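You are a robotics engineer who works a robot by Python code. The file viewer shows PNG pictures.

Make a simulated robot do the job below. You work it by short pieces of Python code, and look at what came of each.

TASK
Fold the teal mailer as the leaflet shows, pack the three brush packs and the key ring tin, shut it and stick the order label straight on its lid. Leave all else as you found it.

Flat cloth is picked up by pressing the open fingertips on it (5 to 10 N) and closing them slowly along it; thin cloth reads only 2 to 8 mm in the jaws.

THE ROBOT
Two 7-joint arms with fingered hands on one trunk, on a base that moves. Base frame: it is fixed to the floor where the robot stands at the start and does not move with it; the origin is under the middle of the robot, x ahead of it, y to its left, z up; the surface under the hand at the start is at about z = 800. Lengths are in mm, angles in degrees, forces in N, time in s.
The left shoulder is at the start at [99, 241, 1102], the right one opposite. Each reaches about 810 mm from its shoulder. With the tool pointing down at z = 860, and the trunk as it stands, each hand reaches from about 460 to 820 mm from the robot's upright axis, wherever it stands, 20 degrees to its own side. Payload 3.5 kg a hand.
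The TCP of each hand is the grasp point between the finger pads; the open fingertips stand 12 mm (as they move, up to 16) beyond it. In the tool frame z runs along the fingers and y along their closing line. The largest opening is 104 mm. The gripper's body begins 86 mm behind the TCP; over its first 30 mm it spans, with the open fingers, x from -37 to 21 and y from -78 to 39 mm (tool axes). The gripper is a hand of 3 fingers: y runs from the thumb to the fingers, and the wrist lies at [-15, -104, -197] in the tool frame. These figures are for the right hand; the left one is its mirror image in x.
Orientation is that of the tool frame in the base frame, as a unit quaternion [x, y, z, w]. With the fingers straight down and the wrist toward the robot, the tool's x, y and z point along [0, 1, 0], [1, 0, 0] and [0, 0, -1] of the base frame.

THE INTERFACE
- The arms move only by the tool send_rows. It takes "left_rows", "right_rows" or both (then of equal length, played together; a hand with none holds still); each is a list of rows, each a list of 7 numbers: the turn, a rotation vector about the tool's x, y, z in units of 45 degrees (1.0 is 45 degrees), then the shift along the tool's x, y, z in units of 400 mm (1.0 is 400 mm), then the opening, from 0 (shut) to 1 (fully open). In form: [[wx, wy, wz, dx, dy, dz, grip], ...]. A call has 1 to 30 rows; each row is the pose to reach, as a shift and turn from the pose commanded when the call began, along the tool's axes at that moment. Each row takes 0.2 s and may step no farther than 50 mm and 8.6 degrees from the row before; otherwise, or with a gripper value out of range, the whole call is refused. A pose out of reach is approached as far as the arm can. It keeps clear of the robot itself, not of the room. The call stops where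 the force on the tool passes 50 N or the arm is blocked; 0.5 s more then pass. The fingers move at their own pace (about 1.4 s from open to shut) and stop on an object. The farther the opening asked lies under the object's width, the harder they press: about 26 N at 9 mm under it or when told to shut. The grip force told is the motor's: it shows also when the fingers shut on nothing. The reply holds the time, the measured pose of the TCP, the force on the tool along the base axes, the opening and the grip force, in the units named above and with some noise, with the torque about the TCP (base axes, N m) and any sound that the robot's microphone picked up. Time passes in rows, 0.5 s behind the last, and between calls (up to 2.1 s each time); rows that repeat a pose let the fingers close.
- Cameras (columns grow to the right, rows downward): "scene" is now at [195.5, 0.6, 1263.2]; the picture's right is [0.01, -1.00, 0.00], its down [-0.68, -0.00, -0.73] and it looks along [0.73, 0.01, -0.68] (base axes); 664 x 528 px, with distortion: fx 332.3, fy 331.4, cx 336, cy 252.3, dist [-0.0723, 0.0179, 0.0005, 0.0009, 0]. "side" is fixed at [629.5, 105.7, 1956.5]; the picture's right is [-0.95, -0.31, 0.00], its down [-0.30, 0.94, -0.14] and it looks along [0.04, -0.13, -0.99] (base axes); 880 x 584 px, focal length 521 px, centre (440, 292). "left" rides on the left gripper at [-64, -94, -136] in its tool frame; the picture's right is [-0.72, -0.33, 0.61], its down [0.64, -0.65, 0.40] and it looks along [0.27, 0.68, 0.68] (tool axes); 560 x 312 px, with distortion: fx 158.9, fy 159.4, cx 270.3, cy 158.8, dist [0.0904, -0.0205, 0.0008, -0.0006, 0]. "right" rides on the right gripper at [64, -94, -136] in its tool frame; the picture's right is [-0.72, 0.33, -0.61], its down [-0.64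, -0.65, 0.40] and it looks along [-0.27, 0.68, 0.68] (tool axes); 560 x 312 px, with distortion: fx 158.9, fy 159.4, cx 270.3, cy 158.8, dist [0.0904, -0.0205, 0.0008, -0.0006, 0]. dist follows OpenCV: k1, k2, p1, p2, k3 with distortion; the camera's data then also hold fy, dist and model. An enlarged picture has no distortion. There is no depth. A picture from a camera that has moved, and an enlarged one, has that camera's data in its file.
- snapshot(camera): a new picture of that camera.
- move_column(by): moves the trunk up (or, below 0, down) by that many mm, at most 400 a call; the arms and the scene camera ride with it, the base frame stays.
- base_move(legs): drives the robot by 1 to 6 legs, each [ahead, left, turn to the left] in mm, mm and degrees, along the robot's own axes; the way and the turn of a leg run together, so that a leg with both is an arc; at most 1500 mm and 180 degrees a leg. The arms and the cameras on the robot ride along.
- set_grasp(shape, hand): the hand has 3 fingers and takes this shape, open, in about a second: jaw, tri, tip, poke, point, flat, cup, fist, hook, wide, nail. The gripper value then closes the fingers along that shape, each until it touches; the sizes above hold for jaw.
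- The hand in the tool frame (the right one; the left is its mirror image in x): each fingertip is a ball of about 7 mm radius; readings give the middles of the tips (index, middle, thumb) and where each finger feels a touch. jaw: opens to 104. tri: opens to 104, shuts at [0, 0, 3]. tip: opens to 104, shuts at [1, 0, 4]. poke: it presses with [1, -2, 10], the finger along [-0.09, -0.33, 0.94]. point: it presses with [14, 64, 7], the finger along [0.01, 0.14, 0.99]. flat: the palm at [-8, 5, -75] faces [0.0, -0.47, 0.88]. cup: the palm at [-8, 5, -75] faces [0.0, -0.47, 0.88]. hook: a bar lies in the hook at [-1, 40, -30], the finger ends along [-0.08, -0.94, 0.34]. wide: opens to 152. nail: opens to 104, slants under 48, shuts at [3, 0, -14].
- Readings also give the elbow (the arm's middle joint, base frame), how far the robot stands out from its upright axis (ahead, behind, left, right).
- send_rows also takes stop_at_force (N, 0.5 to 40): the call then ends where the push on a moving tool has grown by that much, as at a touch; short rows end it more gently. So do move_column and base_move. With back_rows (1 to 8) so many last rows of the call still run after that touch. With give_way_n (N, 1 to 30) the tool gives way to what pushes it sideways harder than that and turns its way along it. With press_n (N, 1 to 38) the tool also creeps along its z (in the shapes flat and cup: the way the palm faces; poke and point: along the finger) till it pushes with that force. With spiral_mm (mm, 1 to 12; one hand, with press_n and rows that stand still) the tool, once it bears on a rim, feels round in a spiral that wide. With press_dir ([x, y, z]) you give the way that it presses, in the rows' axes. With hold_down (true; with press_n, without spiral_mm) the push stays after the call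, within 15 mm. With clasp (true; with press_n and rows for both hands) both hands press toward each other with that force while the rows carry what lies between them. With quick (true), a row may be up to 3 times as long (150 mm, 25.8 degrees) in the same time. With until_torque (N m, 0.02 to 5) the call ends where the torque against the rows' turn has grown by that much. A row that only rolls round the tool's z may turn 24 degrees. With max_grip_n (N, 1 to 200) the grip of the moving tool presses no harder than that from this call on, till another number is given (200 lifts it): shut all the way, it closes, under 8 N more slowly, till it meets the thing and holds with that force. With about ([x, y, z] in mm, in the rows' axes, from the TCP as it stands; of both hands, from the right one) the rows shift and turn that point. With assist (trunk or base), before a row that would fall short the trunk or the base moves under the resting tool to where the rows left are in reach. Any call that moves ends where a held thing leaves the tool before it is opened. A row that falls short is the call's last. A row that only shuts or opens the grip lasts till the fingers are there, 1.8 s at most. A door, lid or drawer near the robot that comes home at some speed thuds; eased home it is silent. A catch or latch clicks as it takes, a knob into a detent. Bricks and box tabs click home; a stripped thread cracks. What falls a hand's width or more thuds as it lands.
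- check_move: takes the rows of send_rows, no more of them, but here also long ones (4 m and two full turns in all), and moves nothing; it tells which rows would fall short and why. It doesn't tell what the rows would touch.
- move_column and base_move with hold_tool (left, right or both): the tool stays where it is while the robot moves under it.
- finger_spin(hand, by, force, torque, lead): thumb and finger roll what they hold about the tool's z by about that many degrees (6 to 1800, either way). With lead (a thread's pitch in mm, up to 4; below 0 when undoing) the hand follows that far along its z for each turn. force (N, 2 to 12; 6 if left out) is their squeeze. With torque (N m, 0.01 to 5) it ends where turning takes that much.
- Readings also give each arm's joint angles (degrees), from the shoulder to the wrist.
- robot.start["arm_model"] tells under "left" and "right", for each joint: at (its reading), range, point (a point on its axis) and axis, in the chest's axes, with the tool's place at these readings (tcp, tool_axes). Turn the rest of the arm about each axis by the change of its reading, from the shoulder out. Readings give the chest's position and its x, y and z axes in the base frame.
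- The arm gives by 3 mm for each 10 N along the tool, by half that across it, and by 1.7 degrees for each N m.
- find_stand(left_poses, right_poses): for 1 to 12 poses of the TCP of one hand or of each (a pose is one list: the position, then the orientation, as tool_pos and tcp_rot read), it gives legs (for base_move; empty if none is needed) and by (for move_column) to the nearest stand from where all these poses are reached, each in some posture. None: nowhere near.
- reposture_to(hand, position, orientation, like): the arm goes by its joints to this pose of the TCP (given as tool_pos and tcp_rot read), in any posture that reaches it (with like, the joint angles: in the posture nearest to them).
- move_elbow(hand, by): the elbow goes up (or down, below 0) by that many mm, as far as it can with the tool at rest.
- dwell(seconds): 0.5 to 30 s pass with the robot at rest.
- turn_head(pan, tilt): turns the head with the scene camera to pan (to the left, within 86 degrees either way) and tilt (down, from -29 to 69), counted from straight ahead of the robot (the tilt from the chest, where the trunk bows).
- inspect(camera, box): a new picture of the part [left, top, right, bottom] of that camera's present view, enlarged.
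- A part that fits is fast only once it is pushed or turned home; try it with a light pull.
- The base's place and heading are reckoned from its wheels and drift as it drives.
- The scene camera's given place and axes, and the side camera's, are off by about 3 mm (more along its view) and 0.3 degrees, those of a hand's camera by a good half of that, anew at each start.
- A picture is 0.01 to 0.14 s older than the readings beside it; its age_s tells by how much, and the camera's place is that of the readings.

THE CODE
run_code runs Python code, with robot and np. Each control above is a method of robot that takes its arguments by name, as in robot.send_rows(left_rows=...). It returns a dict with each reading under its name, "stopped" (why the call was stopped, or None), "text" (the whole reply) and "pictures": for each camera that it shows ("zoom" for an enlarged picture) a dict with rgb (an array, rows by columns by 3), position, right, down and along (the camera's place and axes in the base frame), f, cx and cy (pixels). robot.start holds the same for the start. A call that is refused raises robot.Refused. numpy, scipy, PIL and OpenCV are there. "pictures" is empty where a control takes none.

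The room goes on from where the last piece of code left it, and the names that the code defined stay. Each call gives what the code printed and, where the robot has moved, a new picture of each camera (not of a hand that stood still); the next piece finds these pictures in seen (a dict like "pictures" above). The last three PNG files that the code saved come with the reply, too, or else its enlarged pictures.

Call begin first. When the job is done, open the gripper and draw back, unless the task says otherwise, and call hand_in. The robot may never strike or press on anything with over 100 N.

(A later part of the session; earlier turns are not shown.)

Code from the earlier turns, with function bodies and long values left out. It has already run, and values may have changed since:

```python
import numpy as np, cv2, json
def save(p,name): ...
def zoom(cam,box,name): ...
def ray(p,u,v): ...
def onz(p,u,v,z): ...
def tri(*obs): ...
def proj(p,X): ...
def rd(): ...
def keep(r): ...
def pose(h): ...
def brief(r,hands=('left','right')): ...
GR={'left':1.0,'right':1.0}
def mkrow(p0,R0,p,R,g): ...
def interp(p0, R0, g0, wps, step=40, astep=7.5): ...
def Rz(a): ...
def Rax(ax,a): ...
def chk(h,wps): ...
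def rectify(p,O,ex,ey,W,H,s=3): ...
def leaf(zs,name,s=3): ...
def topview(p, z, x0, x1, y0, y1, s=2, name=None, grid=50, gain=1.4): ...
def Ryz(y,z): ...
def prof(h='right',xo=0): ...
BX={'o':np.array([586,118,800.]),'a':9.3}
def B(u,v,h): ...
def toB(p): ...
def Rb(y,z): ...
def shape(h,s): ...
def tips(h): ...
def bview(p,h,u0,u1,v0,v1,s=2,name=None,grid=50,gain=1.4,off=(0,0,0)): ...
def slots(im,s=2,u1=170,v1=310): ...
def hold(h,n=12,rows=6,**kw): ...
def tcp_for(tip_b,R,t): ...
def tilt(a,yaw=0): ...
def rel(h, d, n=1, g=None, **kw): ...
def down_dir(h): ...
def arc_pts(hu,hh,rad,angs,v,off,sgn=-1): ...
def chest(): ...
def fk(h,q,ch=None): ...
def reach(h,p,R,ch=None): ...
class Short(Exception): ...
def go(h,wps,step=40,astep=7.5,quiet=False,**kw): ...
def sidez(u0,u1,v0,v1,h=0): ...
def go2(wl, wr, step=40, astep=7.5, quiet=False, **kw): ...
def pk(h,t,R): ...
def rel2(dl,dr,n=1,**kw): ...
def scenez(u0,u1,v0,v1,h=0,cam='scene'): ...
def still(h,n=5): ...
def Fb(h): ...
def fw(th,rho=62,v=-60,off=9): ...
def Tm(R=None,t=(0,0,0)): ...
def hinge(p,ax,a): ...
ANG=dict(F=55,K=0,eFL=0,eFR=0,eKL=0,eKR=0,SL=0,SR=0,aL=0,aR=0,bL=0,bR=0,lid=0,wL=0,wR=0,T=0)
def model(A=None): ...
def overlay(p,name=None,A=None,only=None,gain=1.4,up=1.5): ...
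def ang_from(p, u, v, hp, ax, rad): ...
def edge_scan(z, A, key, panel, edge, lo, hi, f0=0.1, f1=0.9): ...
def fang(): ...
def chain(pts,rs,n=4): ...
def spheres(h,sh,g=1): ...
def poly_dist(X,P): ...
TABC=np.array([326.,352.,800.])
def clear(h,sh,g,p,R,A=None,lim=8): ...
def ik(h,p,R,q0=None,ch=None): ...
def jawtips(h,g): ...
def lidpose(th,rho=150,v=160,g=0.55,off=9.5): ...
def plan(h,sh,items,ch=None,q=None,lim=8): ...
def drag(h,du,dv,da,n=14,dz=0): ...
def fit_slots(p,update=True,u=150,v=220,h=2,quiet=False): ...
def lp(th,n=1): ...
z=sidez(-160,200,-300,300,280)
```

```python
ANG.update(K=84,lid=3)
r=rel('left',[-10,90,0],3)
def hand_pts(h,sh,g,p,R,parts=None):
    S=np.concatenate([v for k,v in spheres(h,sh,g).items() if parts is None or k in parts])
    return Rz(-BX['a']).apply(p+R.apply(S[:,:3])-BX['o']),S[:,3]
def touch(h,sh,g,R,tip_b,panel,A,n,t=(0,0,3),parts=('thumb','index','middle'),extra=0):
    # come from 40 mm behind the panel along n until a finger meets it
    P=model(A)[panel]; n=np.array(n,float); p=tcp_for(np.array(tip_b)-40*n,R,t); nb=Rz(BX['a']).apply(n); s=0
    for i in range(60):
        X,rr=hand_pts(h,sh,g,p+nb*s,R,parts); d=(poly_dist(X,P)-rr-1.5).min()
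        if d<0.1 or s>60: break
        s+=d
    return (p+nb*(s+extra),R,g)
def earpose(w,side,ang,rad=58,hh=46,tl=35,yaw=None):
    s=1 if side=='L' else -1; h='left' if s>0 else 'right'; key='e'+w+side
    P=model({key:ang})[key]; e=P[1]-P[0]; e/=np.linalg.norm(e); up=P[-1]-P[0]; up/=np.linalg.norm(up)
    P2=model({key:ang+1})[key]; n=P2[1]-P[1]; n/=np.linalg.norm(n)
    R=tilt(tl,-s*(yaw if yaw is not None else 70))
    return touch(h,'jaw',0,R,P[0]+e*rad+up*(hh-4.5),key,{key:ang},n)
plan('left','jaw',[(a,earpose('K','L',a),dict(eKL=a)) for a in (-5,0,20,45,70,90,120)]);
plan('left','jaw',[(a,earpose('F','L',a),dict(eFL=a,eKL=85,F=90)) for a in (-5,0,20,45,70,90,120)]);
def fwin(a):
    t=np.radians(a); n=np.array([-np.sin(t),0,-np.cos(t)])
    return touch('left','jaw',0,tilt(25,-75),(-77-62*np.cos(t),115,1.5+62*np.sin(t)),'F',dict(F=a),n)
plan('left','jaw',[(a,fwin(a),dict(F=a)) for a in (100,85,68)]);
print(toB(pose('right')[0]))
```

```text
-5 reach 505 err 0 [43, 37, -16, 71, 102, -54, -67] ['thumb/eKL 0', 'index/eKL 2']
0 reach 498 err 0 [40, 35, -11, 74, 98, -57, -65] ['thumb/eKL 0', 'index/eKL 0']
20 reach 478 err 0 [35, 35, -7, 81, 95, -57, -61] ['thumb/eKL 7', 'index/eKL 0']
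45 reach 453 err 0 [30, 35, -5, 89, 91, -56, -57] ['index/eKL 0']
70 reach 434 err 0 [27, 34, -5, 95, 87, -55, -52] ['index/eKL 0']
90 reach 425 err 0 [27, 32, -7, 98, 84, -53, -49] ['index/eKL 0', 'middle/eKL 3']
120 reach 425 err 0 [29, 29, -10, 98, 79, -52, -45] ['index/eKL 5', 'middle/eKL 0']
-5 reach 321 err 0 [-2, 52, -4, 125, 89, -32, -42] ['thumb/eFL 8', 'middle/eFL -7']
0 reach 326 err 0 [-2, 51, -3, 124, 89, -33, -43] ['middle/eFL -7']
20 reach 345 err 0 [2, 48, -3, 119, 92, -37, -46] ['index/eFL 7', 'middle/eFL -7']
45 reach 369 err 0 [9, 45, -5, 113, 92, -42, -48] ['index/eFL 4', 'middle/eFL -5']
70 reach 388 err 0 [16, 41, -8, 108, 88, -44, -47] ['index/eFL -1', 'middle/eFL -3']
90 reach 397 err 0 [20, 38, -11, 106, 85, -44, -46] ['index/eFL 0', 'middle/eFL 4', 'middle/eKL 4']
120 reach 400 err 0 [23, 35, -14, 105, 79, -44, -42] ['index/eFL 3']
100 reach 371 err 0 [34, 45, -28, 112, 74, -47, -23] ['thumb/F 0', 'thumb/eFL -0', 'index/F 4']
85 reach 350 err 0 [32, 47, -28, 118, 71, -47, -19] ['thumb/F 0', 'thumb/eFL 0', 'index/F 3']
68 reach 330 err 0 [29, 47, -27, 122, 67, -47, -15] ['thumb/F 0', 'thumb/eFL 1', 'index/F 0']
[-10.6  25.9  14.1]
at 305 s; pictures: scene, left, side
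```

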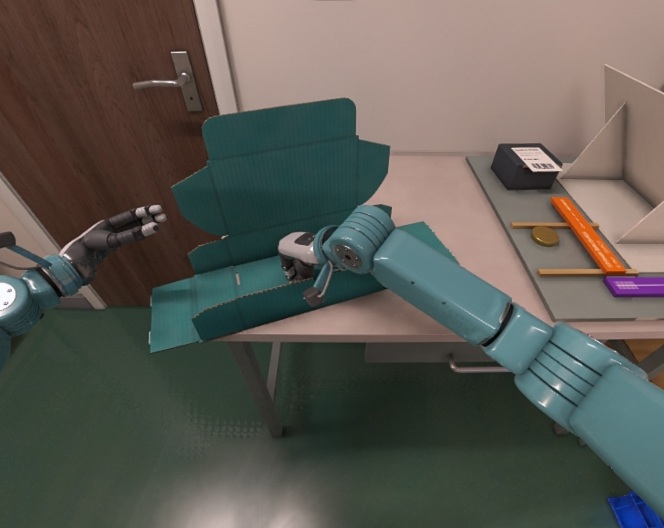

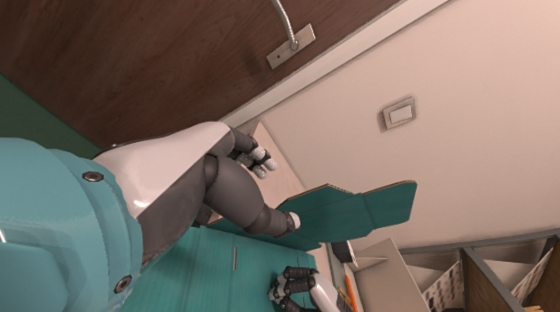

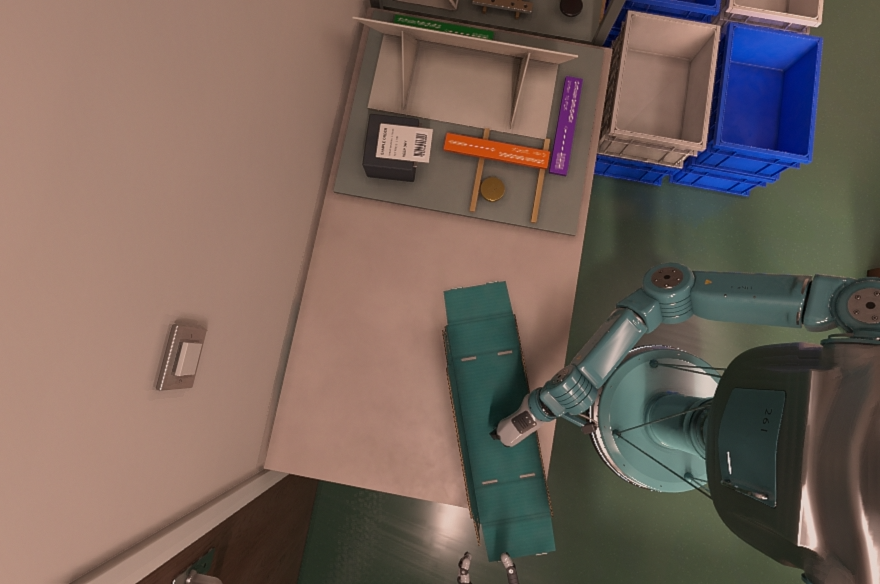

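```python
def fwin(a):
    t=np.radians(a); n=np.array([-np.sin(t),0,-np.cos(t)])
    return touch('left','jaw',0,tilt(12,-80),(-77-62*np.cos(t),108,1.5+62*np.sin(t)),'F',dict(F=a),n)
plan('left','jaw',[(a,fwin(a),dict(F=a)) for a in (110,85,66)]);
w=fwin(112)
go('left',[(B(20,270,150),tilt(35,-75),0),(B(-20,170,130),tilt(15,-80),0),(w[0]+[0,0,50],w[1],0),w],quiet=True)
go('left',[fwin(a) for a in range(106,65,-5)]+[(None,None,None,4)],quiet=True); print(Fb('left'))
z=sidez(-160,0,-220,220); overlay(z,'b.png',dict(F=66))
keep(robot.dwell(seconds=7)); print(Fb('left'))
go('left',[fwin(a) for a in range(72,113,8)],quiet=True)
go('left',[(w[0]+[0,0,50],w[1],0),(B(10,200,130),tilt(35,-70),0)],quiet=True)
z=sidez(-160,0,-220,220); print(edge_scan(z,{},'F','F',(1,2),40,120,0.7,0.95)); overlay(z,'a.png',dict(F=90))
```

```text
110 reach 399 err 0 [50, 43, -39, 105, 73, -61, -21] ['thumb/F 0', 'thumb/eFL 3', 'index/F 1']
85 reach 366 err 0 [49, 46, -40, 114, 71, -60, -13] ['thumb/F 1', 'thumb/eFL 6', 'index/F -0']
66 reach 347 err 0 [48, 47, -42, 118, 69, -59, -9] ['thumb/F 2', 'index/F -0']
[ 0.4  0.5 -0.6]
[1.4 0.5 0.1]
(np.float64(40.0), np.float64(79.0))
at 323 s; pictures: scene, left, side, b.png, a.png
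```

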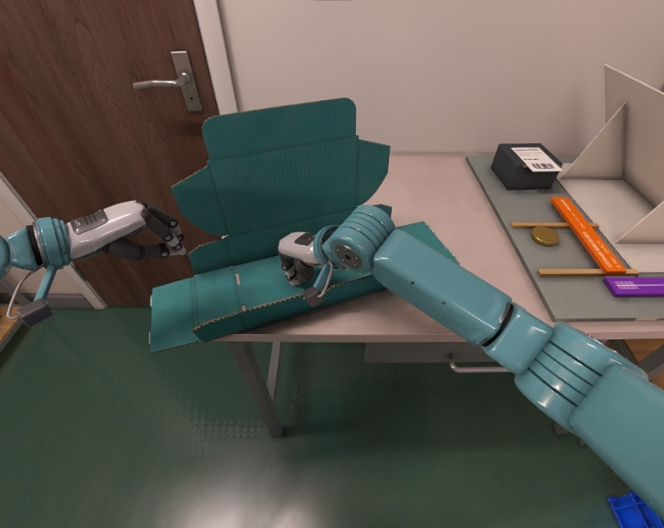

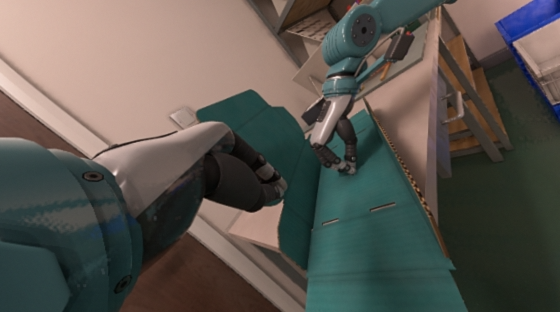

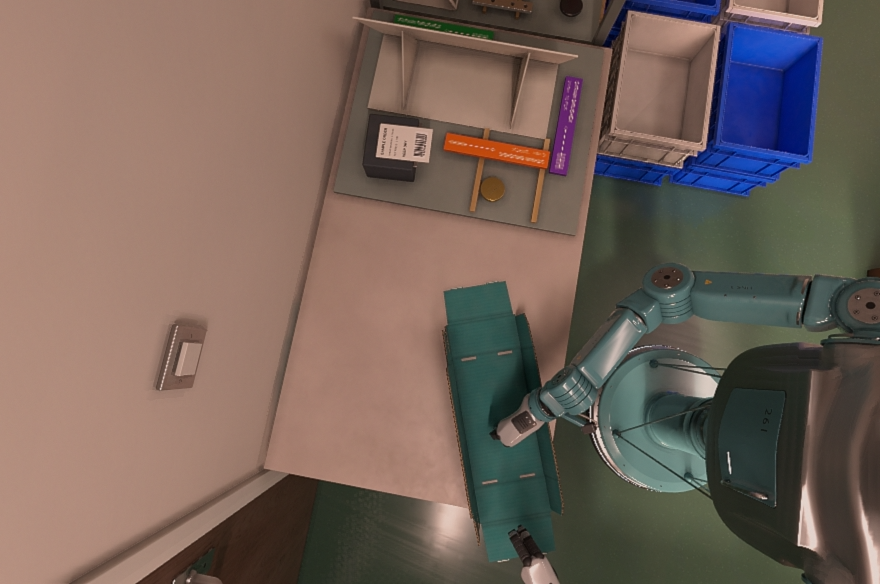

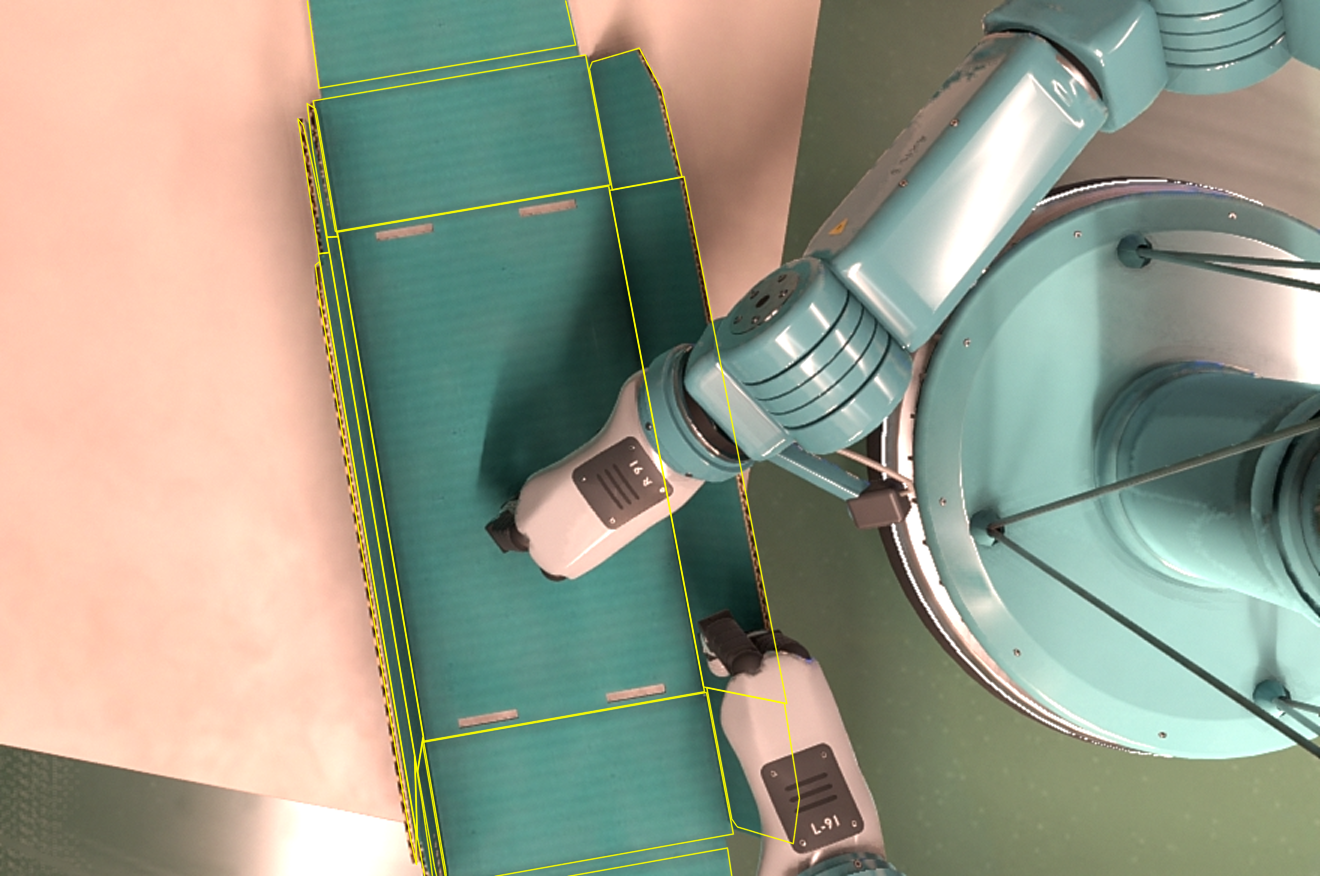

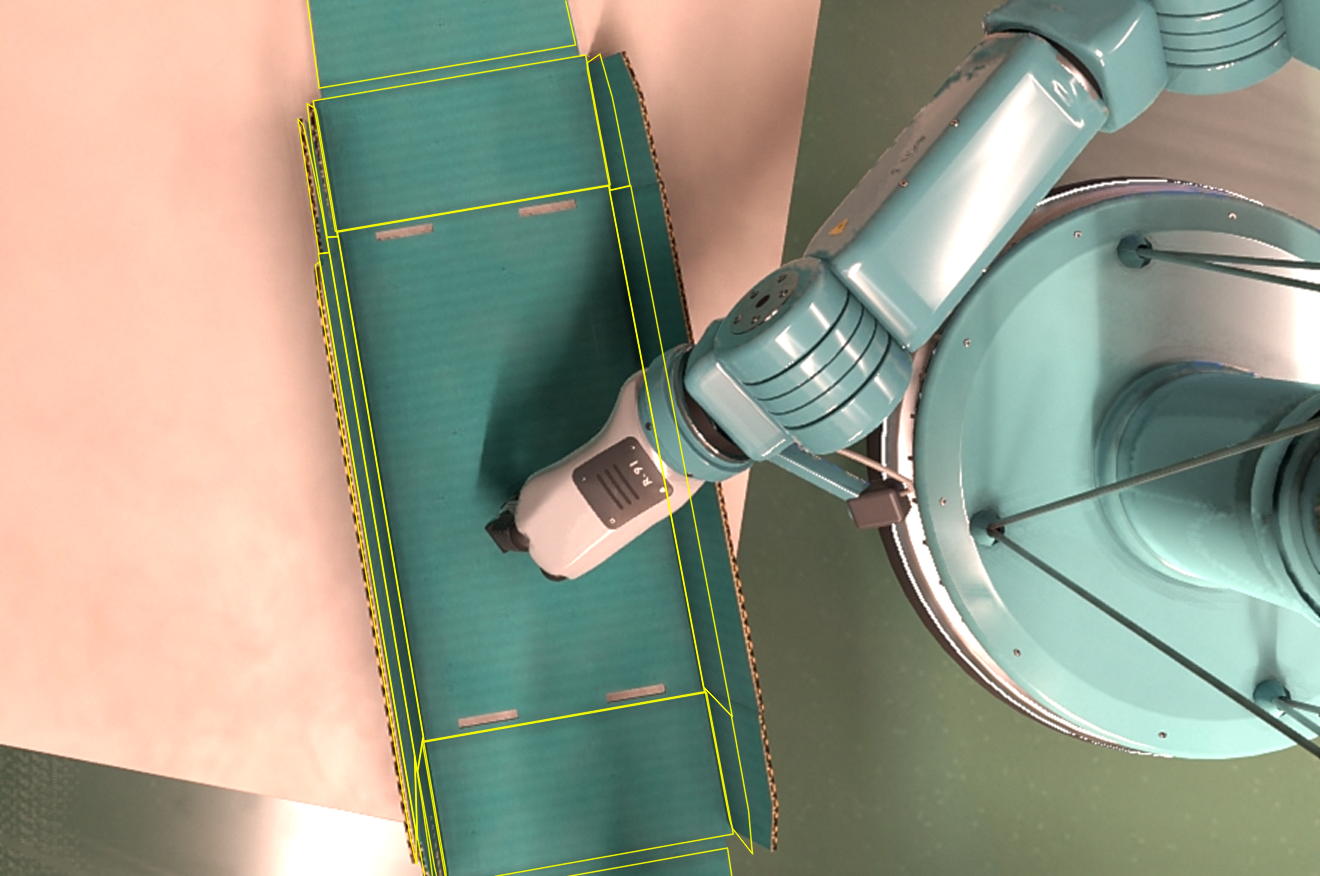

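```python
ANG['F']=78
def fold_ear(w,side,top=122,hold_s=12,hh=42,pic='b.png',start=-14):
    h='left' if side=='L' else 'right'; s=1 if side=='L' else -1
    w0=earpose(w,side,start,hh=hh); out=Rz(BX['a']).apply([0,s*45,0])
    go(h,[(w0[0]+out+[0,0,75],w0[1],0),(w0[0]+out,w0[1],0),w0],quiet=True)
    go(h,[earpose(w,side,a,hh=hh) for a in np.linspace(start+6,top,22)]+[(None,None,None,4)],quiet=True); print(Fb(h))
    z=sidez(-110,110,s*60,s*260,80); overlay(z,pic,{'e'+w+side:top})
    keep(robot.dwell(seconds=hold_s))
    go(h,[earpose(w,side,a,hh=hh) for a in np.linspace(top-8,55,8)],quiet=True)
    p,R=pose(h); go(h,[(p+out*0.8,R,0),(p+out*2.2+[0,0,70],R,0)],quiet=True)
go('left',[(B(30,260,130),None,0)],quiet=True)
fold_ear('K','L')
z=sidez(-110,110,60,260,80); overlay(z,'a.png',dict(eKL=85))
```

```text
[0.4 0.1 0. ]
at 347 s; pictures: scene, left, side, b.png, a.png
```

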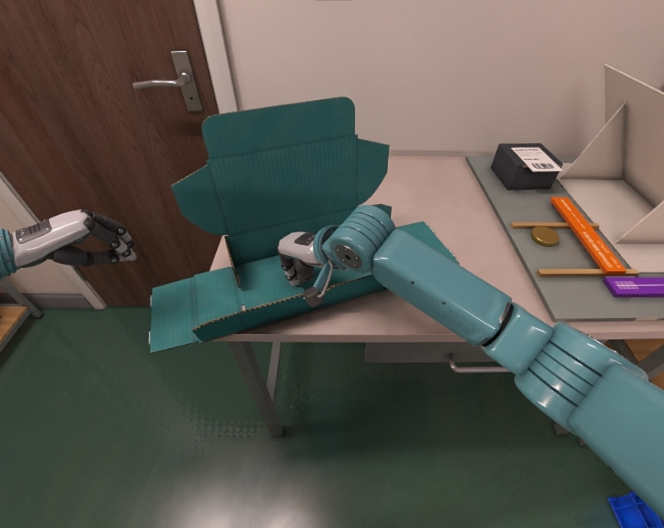

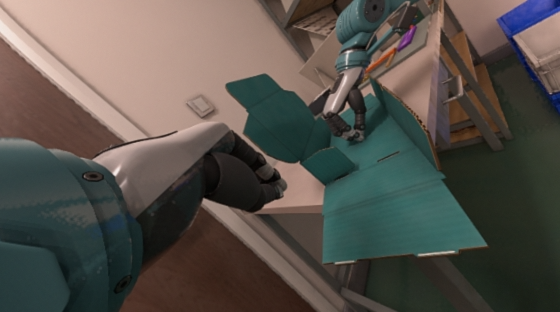

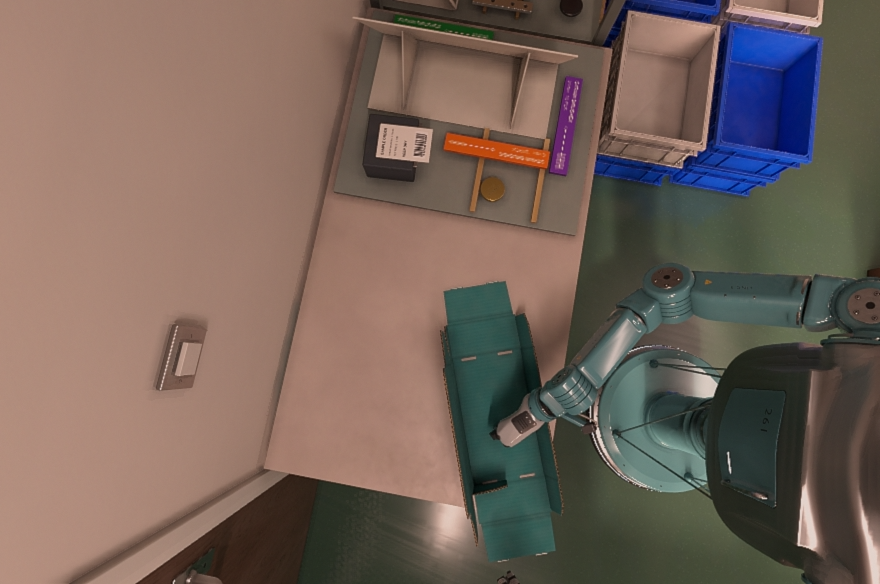

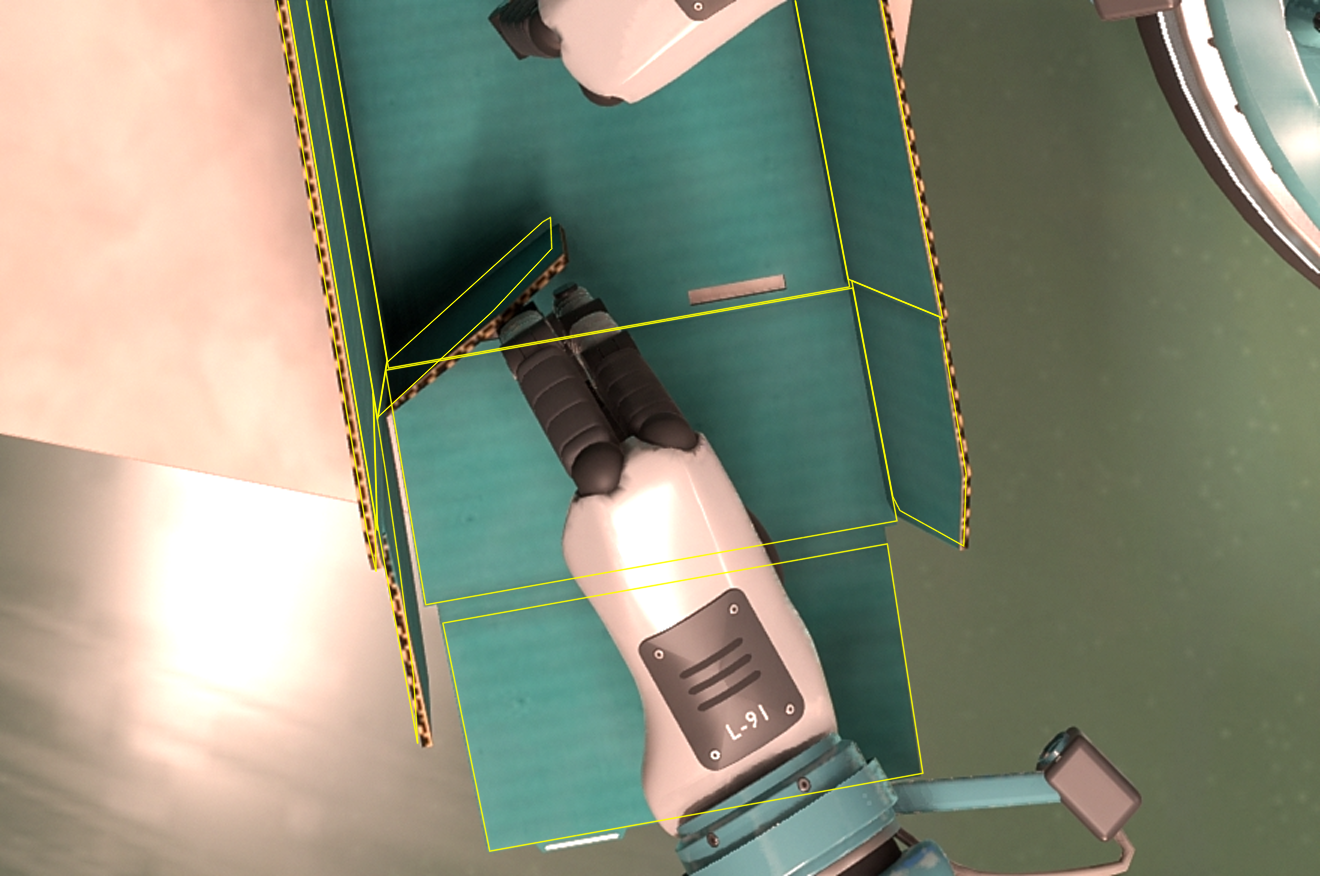

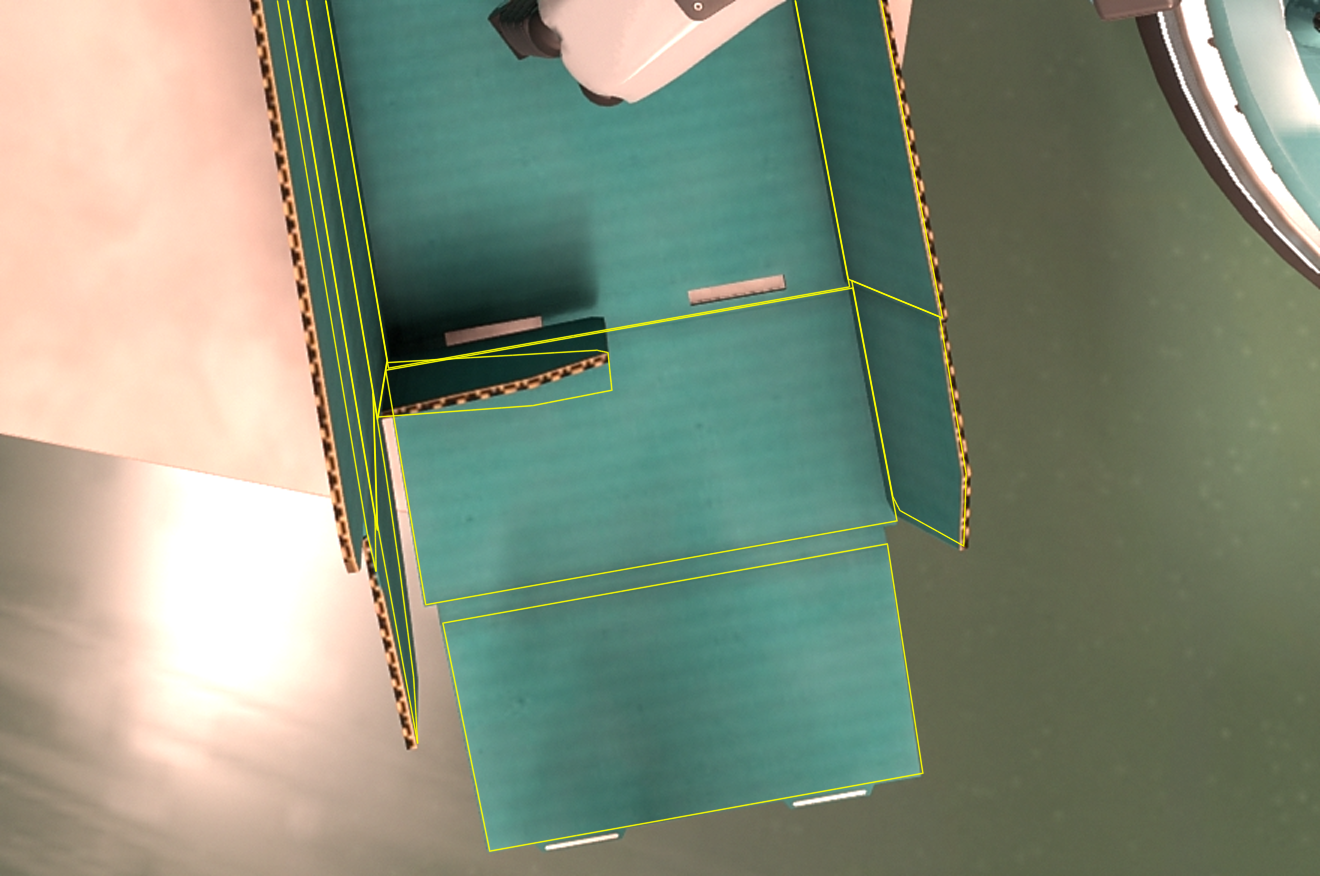

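```python
ANG.update(eKL=94,K=83,lid=2,F=80)
go('left',[(B(-60,280,140),None,0)],quiet=True)
fold_ear('F','L',hold_s=8,start=-20)
z=sidez(-110,110,60,260,80); overlay(z,'a.png',dict(eFL=90))
```

```text
[0.3 0.8 0. ]
at 366 s; pictures: scene, left, side, b.png, a.png
```

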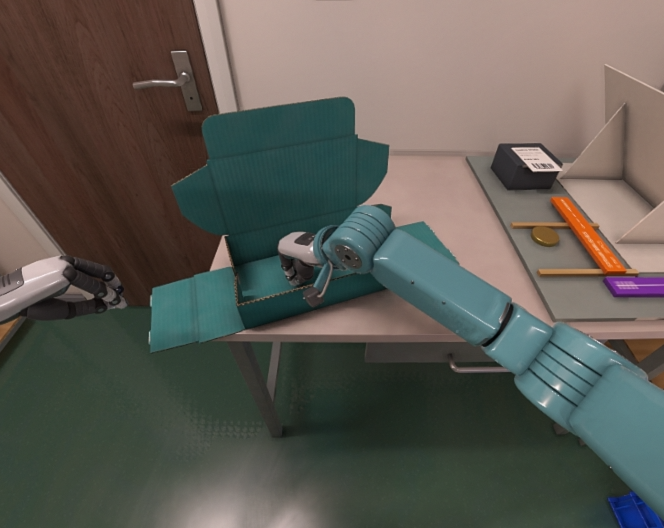

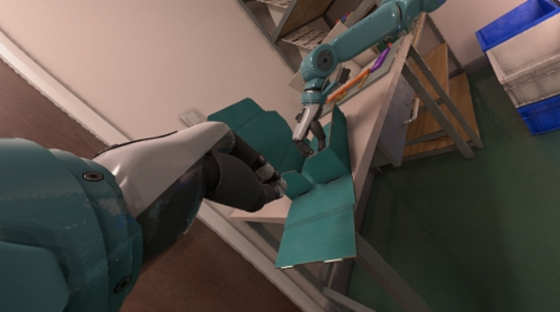

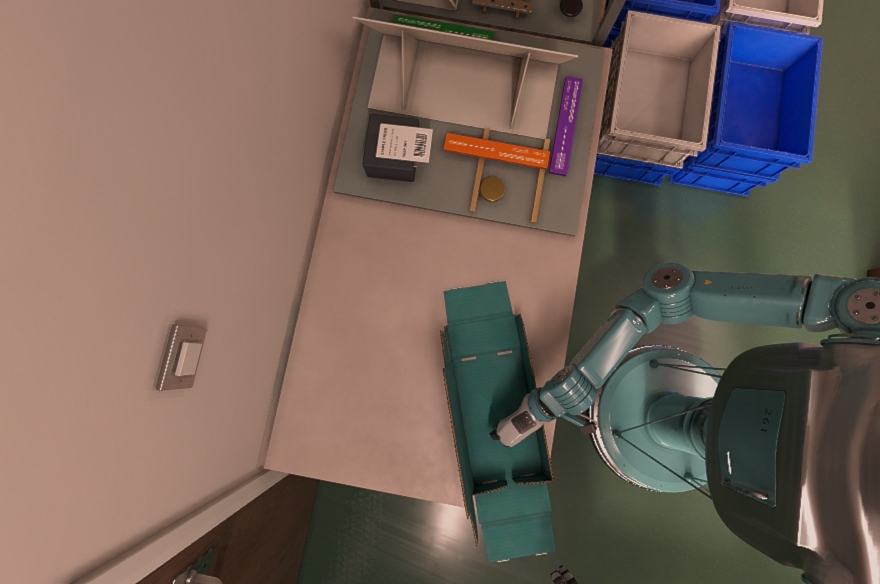

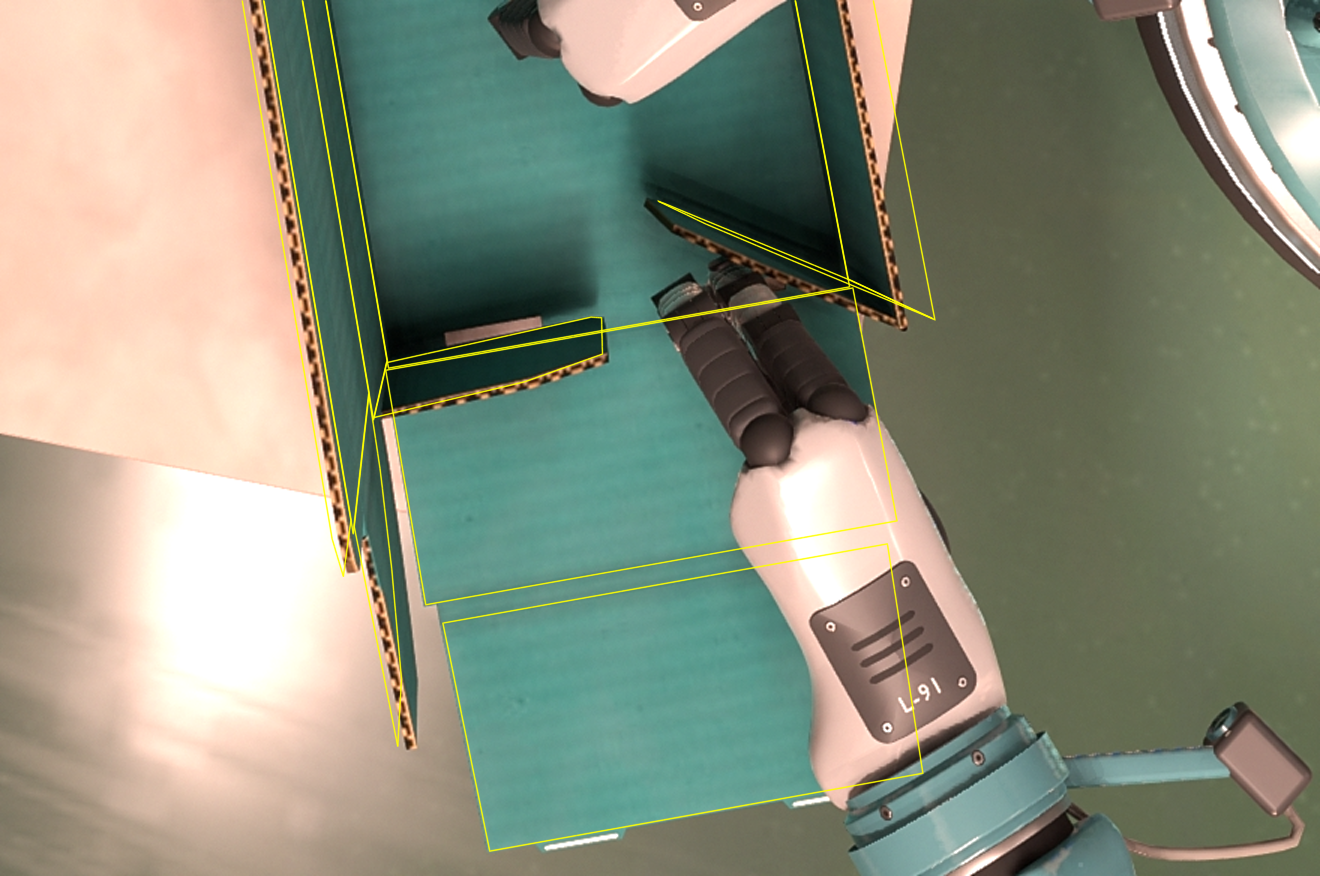

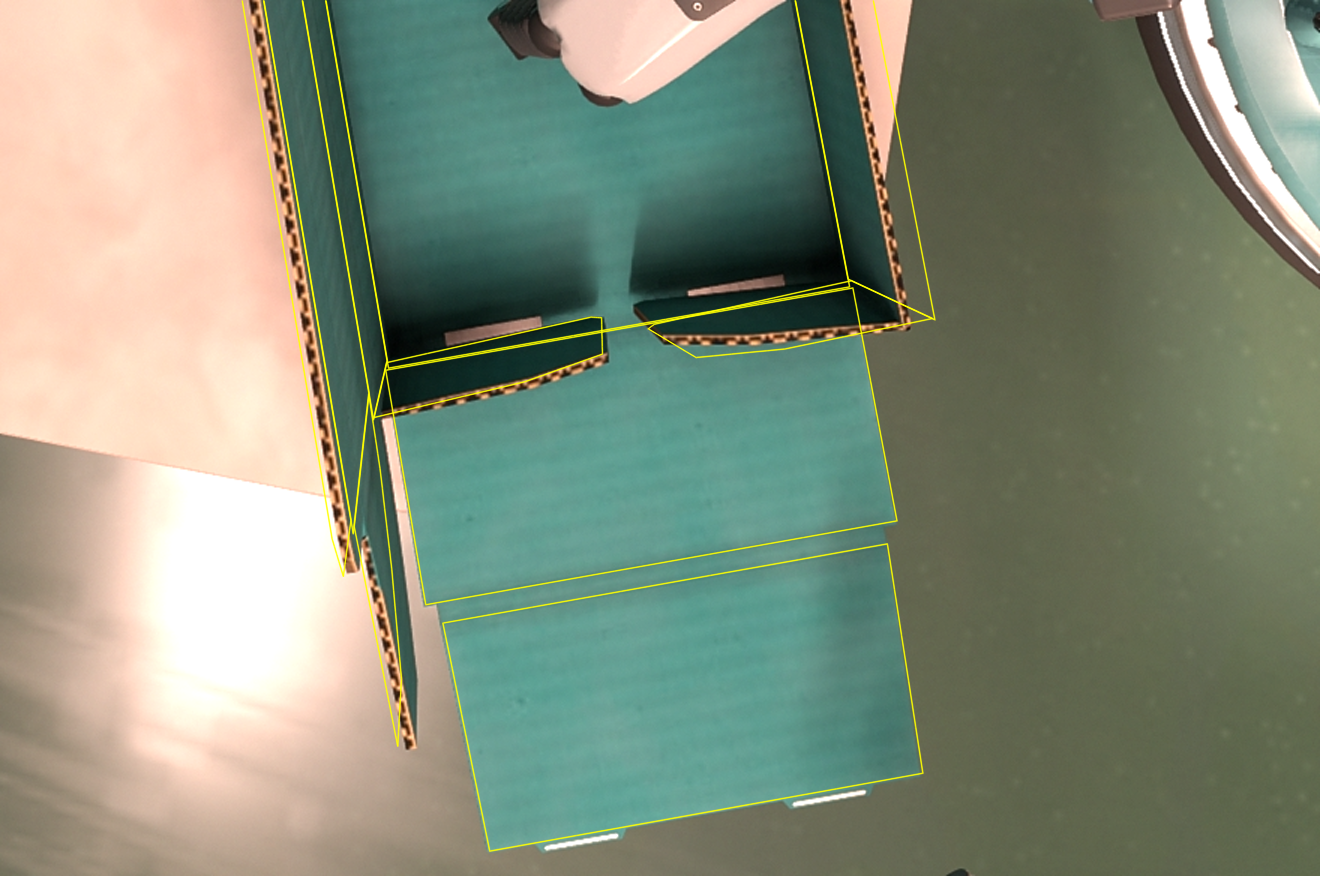

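```python
ANG.update(eFL=95,K=84,lid=1.5,F=87)
r=rel('right',[0,0,25],2); r=rel('right',[-10,-20,90],3)
z=sidez(-160,160,-300,300); fit_slots(z)
def wallu(hh): return -77-hh/np.tan(np.radians(ANG['F']))
RL=tilt(5,-8); RR=tilt(5,8)
uw=wallu(48)
go2([(B(-90,220,140),tilt(15,-40),0.35),(B(uw,85,130),RL,0.35),(B(uw,85,50),RL,0.35)],[(B(uw,-85,130),RR,0.35),(B(uw,-85,130),RR,0.35),(B(uw,-85,50),RR,0.35)])
GR['left']=GR['right']=0
r=rel2([0,0,0],[0,0,0],6,max_grip_n=10); brief(r); print(tips('left'),tips('right'))
```

```text
4 slots: shift [ 0.2 -0.2] turn -0.18 res 0.7
t=370.9 stop=None
 left p=[305.3 330.2 938. ] F=[-0.6 -0.9  0.2] w=33.8 gf=0.1 y=[0.92, -0.27, 0.3] z=[0.28, -0.09, -0.96] j=[17, 56, -2, 144, 49, -71, 26]
 right p=[451.5  55.1 928.6] F=[-0.5 -0.4  0.6] w=35.3 gf=0.2 y=[0.81, 0.58, 0.08] z=[0.07, 0.05, -1.0] j=[66, 23, -48, 108, 40, -86, 31]
  left hand out of reach, approached as far as the arm can: row 5 (row 5: joint 4 at its end (1 is at the shoulder); short by 9.0 mm and 4.0 degrees) | left joints allow a turn about the tool's z of: [230.0, 0.0] | right joints allow a turn about the tool's z of: [50.0, -130.0]
Traceback (most recent call last):
  File "code49", line 8, in <module>
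    go2([(B(-90,220,140),tilt(15,-40),0.35),(B(uw,85,130),RL,0.35),(B(uw,85,50),RL,0.35)],[(B(uw,-85,130),RR,0.35),(B(uw,-85,130),RR,0.35),(B(uw,-85,50),RR,0.35)])
    ~~~^^^^^^^^^^^^^^^^^^^^^^^^^^^^^^^^^^^^^^^^^^^^^^^^^^^^^^^^^^^^^^^^^^^^^^^^^^^^^^^^^^^^^^^^^^^^^^^^^^^^^^^^^^^^^^^^^^^^^^^^^^^^^^^^^^^^^^^^^^^^^^^^^^^^^^^^^^^^
  File "code26", line 43, in go2
    brief(r); raise Short(str(r['stopped']))
              ^^^^^^^^^^^^^^^^^^^^^^^^^^^^^^
Short: None
at 371 s; pictures: scene, right, left, side, 256_zoom.png
```

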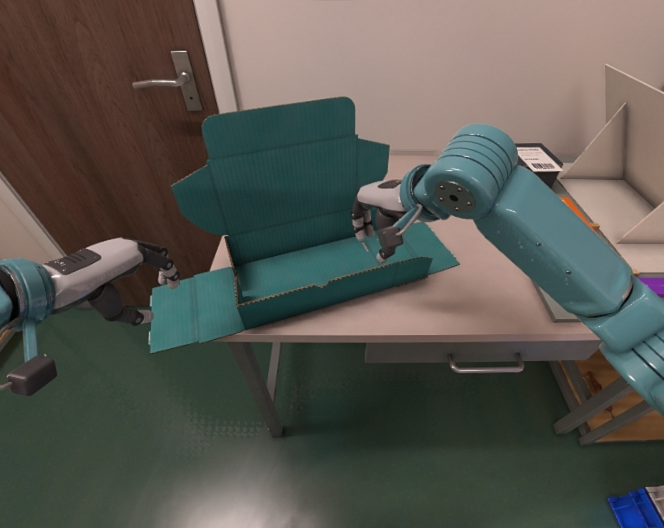

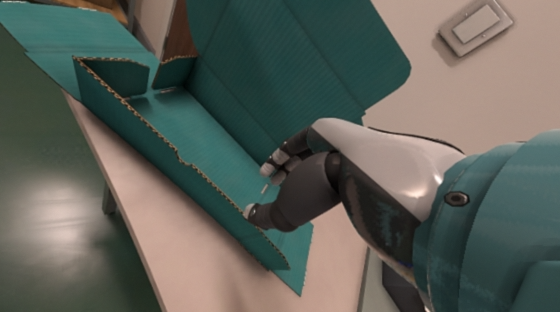

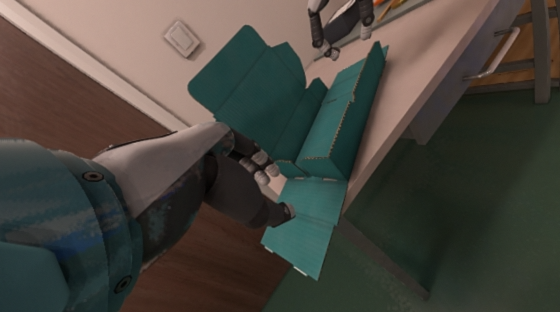

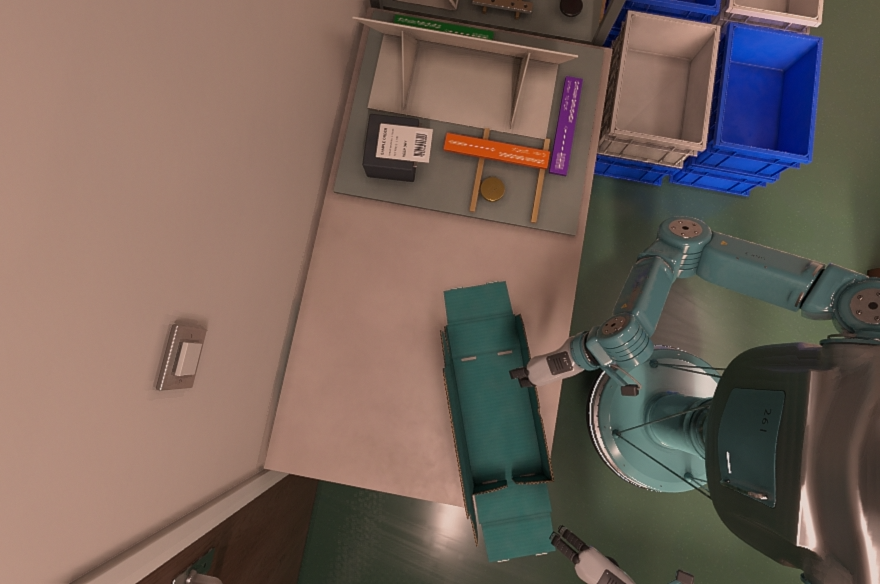

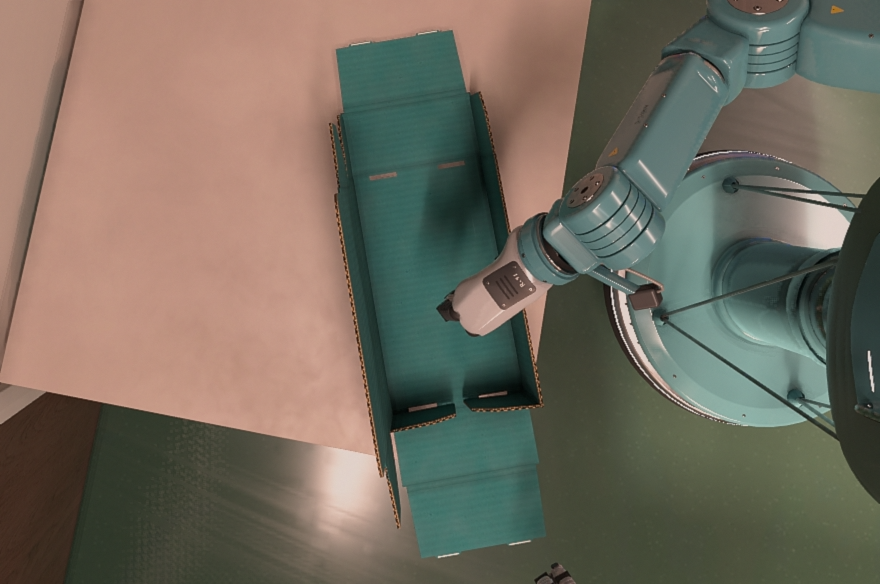

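```python
go('left',[(B(-50,170,150),tilt(15,-35),0.35)],quiet=True)
r=keep(robot.base_move(legs=[[-40,0,0]])); print(r['robot x, y, heading'])
z=sidez(-160,160,-300,300); fit_slots(z)
z2=scenez(-130,130,-200,200); overlay(z2,'a.png')
def RF(u,v):  # robot frame -> base xy
    x,y,a=rd()['robot x, y, heading']; return np.array([x,y,800.])+Rz(a).apply([u,v,0])
def toRF(p):
    x,y,a=rd()['robot x, y, heading']; return Rz(-a).apply(np.array(p)-[x,y,800.])
print(toRF(TABC),toRF(BX['o']))
RL=tilt(12,-10); RR=tilt(12,10)
BX0=dict(BX)
for k in (0,1):
    if k: BX['o']=RF(toRF(TABC)[0]+52,0); BX['a']=7.3
    plan('left','jaw',[('L',(B(uw,85,50),tilt(12,-10),0.3),{})]); plan('right','jaw',[('R',(B(uw,-85,50),tilt(12,10),0.3),{})])
TG=dict(BX); BX.update(BX0)
```

```text
[-151.0, 34.7, 7.0]
4 slots: shift [-0.1 -0.1] turn 0.07 res 0.8
[512.1 256.8   0. ] [643.8  54.    0. ]
L reach 357 err 0 [33, 4, -34, 116, -18, -96, 38] []
R reach 419 err 0 [58, 26, -53, 100, 32, -63, 27] []
L reach 302 err 0 [50, 31, -60, 129, 9, -91, 59] []
R reach 301 err 0 [60, 36, -71, 130, 14, -87, 68] []
at 373 s; pictures: scene, right, left, side, a.png
```

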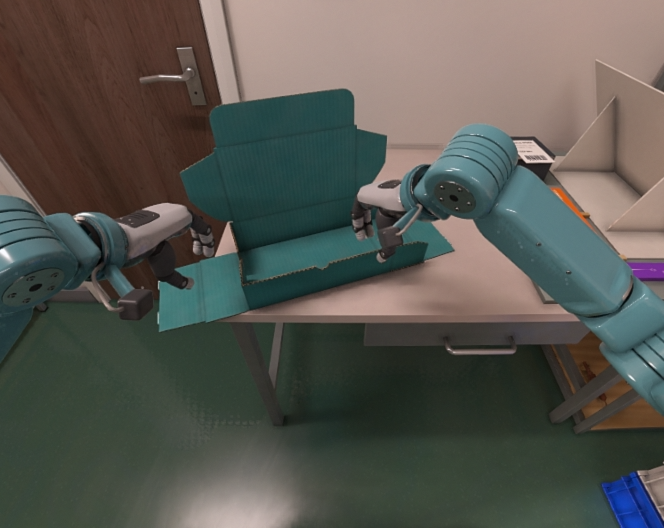

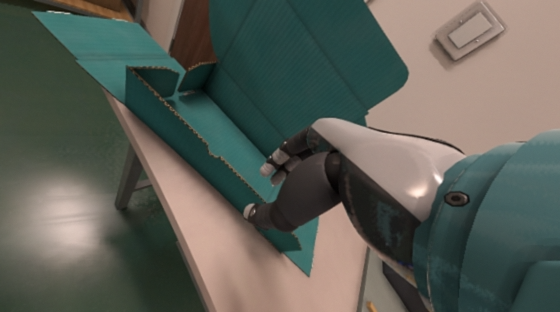

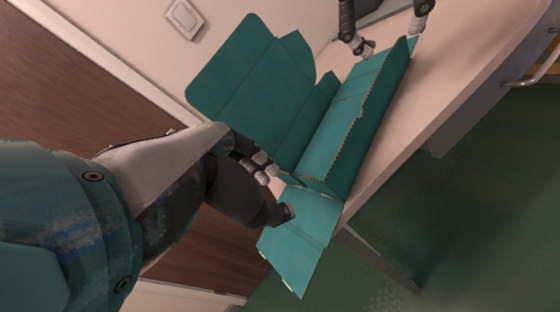

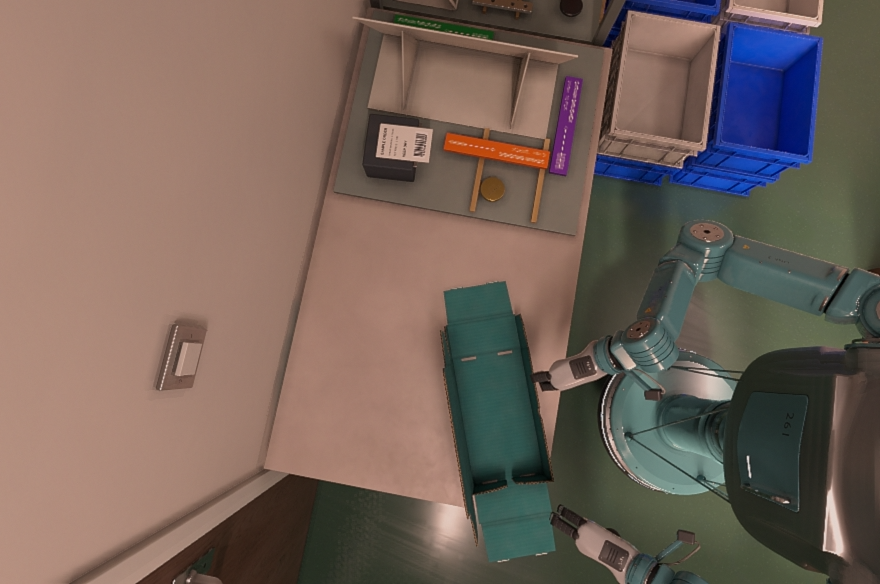

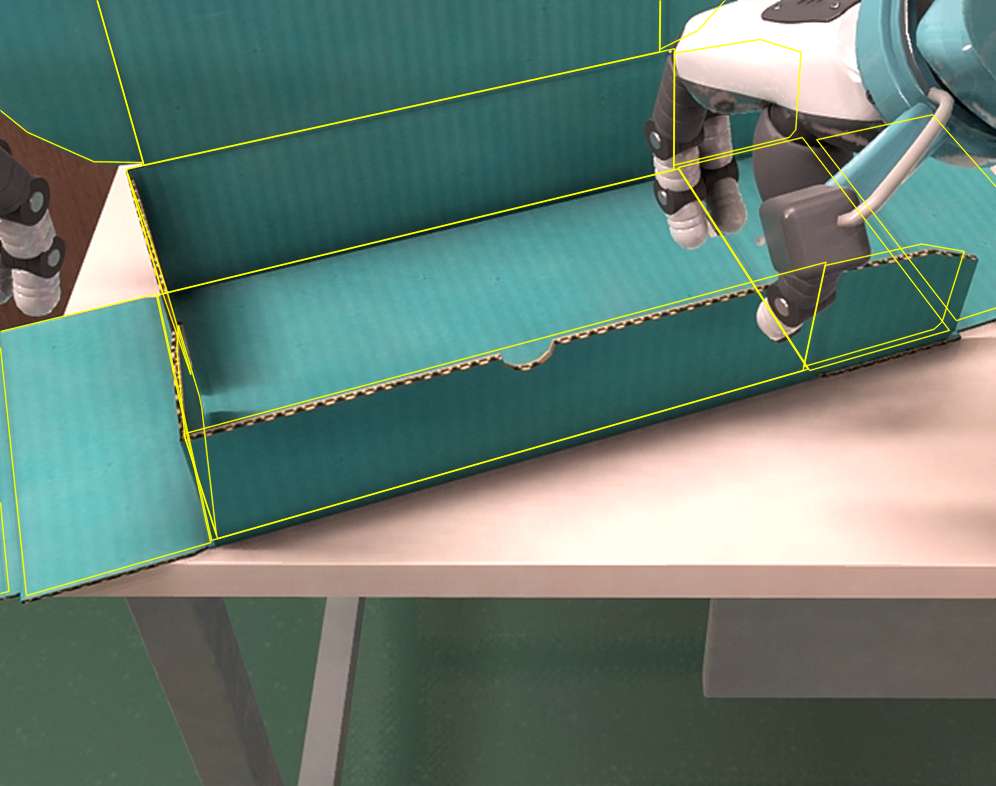

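```python
go2([(B(uw,85,135),RL,0.35),(B(uw,85,50),RL,0.35,5)],[(B(uw,-85,135),RR,0.35),(B(uw,-85,50),RR,0.35,5)],quiet=True)
GR['left']=GR['right']=0
r=rel2([0,0,0],[0,0,0],6,max_grip_n=10); print(tips('left'),tips('right'))
def drag2(o1,a1,n=16,dz=0):
    o=BX['o'].copy(); da=a1-BX['a']; W={}
    for h in ('left','right'):
        p,R=pose(h); W[h]=[(o+(o1-o)*t+Rz(da*t).apply(p-o)+[0,0,dz],Rz(da*t)*R,None) for t in np.linspace(0,1,n+1)[1:]]
    r=go2(W['left'],W['right']); BX['o']=np.array(o1,float); BX['a']=a1
drag2(TG['o'],TG['a'])
GR['left']=GR['right']=0.35
r=rel2([0,0,0],[0,0,0],5,max_grip_n=200); r=rel2([0,0,80],[0,0,80],4)
z=sidez(-160,160,-300,300); fit_slots(z); overlay(z,'a.png')
```

```text
[[-72.1  79.5  46.4]
 [-70.8  96.6  47.5]
 [-84.9  88.2  44.4]] [[-75.5 -79.7  46.4]
 [-74.3 -96.4  49.6]
 [-88.7 -87.9  45.7]]
t=382.5 stop=None
 left p=[320.6 178.2 850.5] F=[-1.1  3.1 -0.1] w=0.0 gf=10.1 y=[0.98, -0.05, 0.21] z=[0.21, -0.01, -0.98] j=[43, 27, -53, 129, 6, -91, 51]
 right p=[340.6   9.4 850.3] F=[ 0.6 -2.   3. ] w=0.0 gf=10.7 y=[0.93, 0.29, 0.21] z=[0.2, 0.06, -0.98] j=[42, 28, -51, 129, 7, -91, 50]
  left joints allow a turn about the tool's z of: [250.0, -60.0] | right joints allow a turn about the tool's z of: [60.0, -250.0]
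2 slots: shift [ 3.2 -0.4] turn -0.37 res 0.4
at 386 s; pictures: scene, right, left, side, a.png
```

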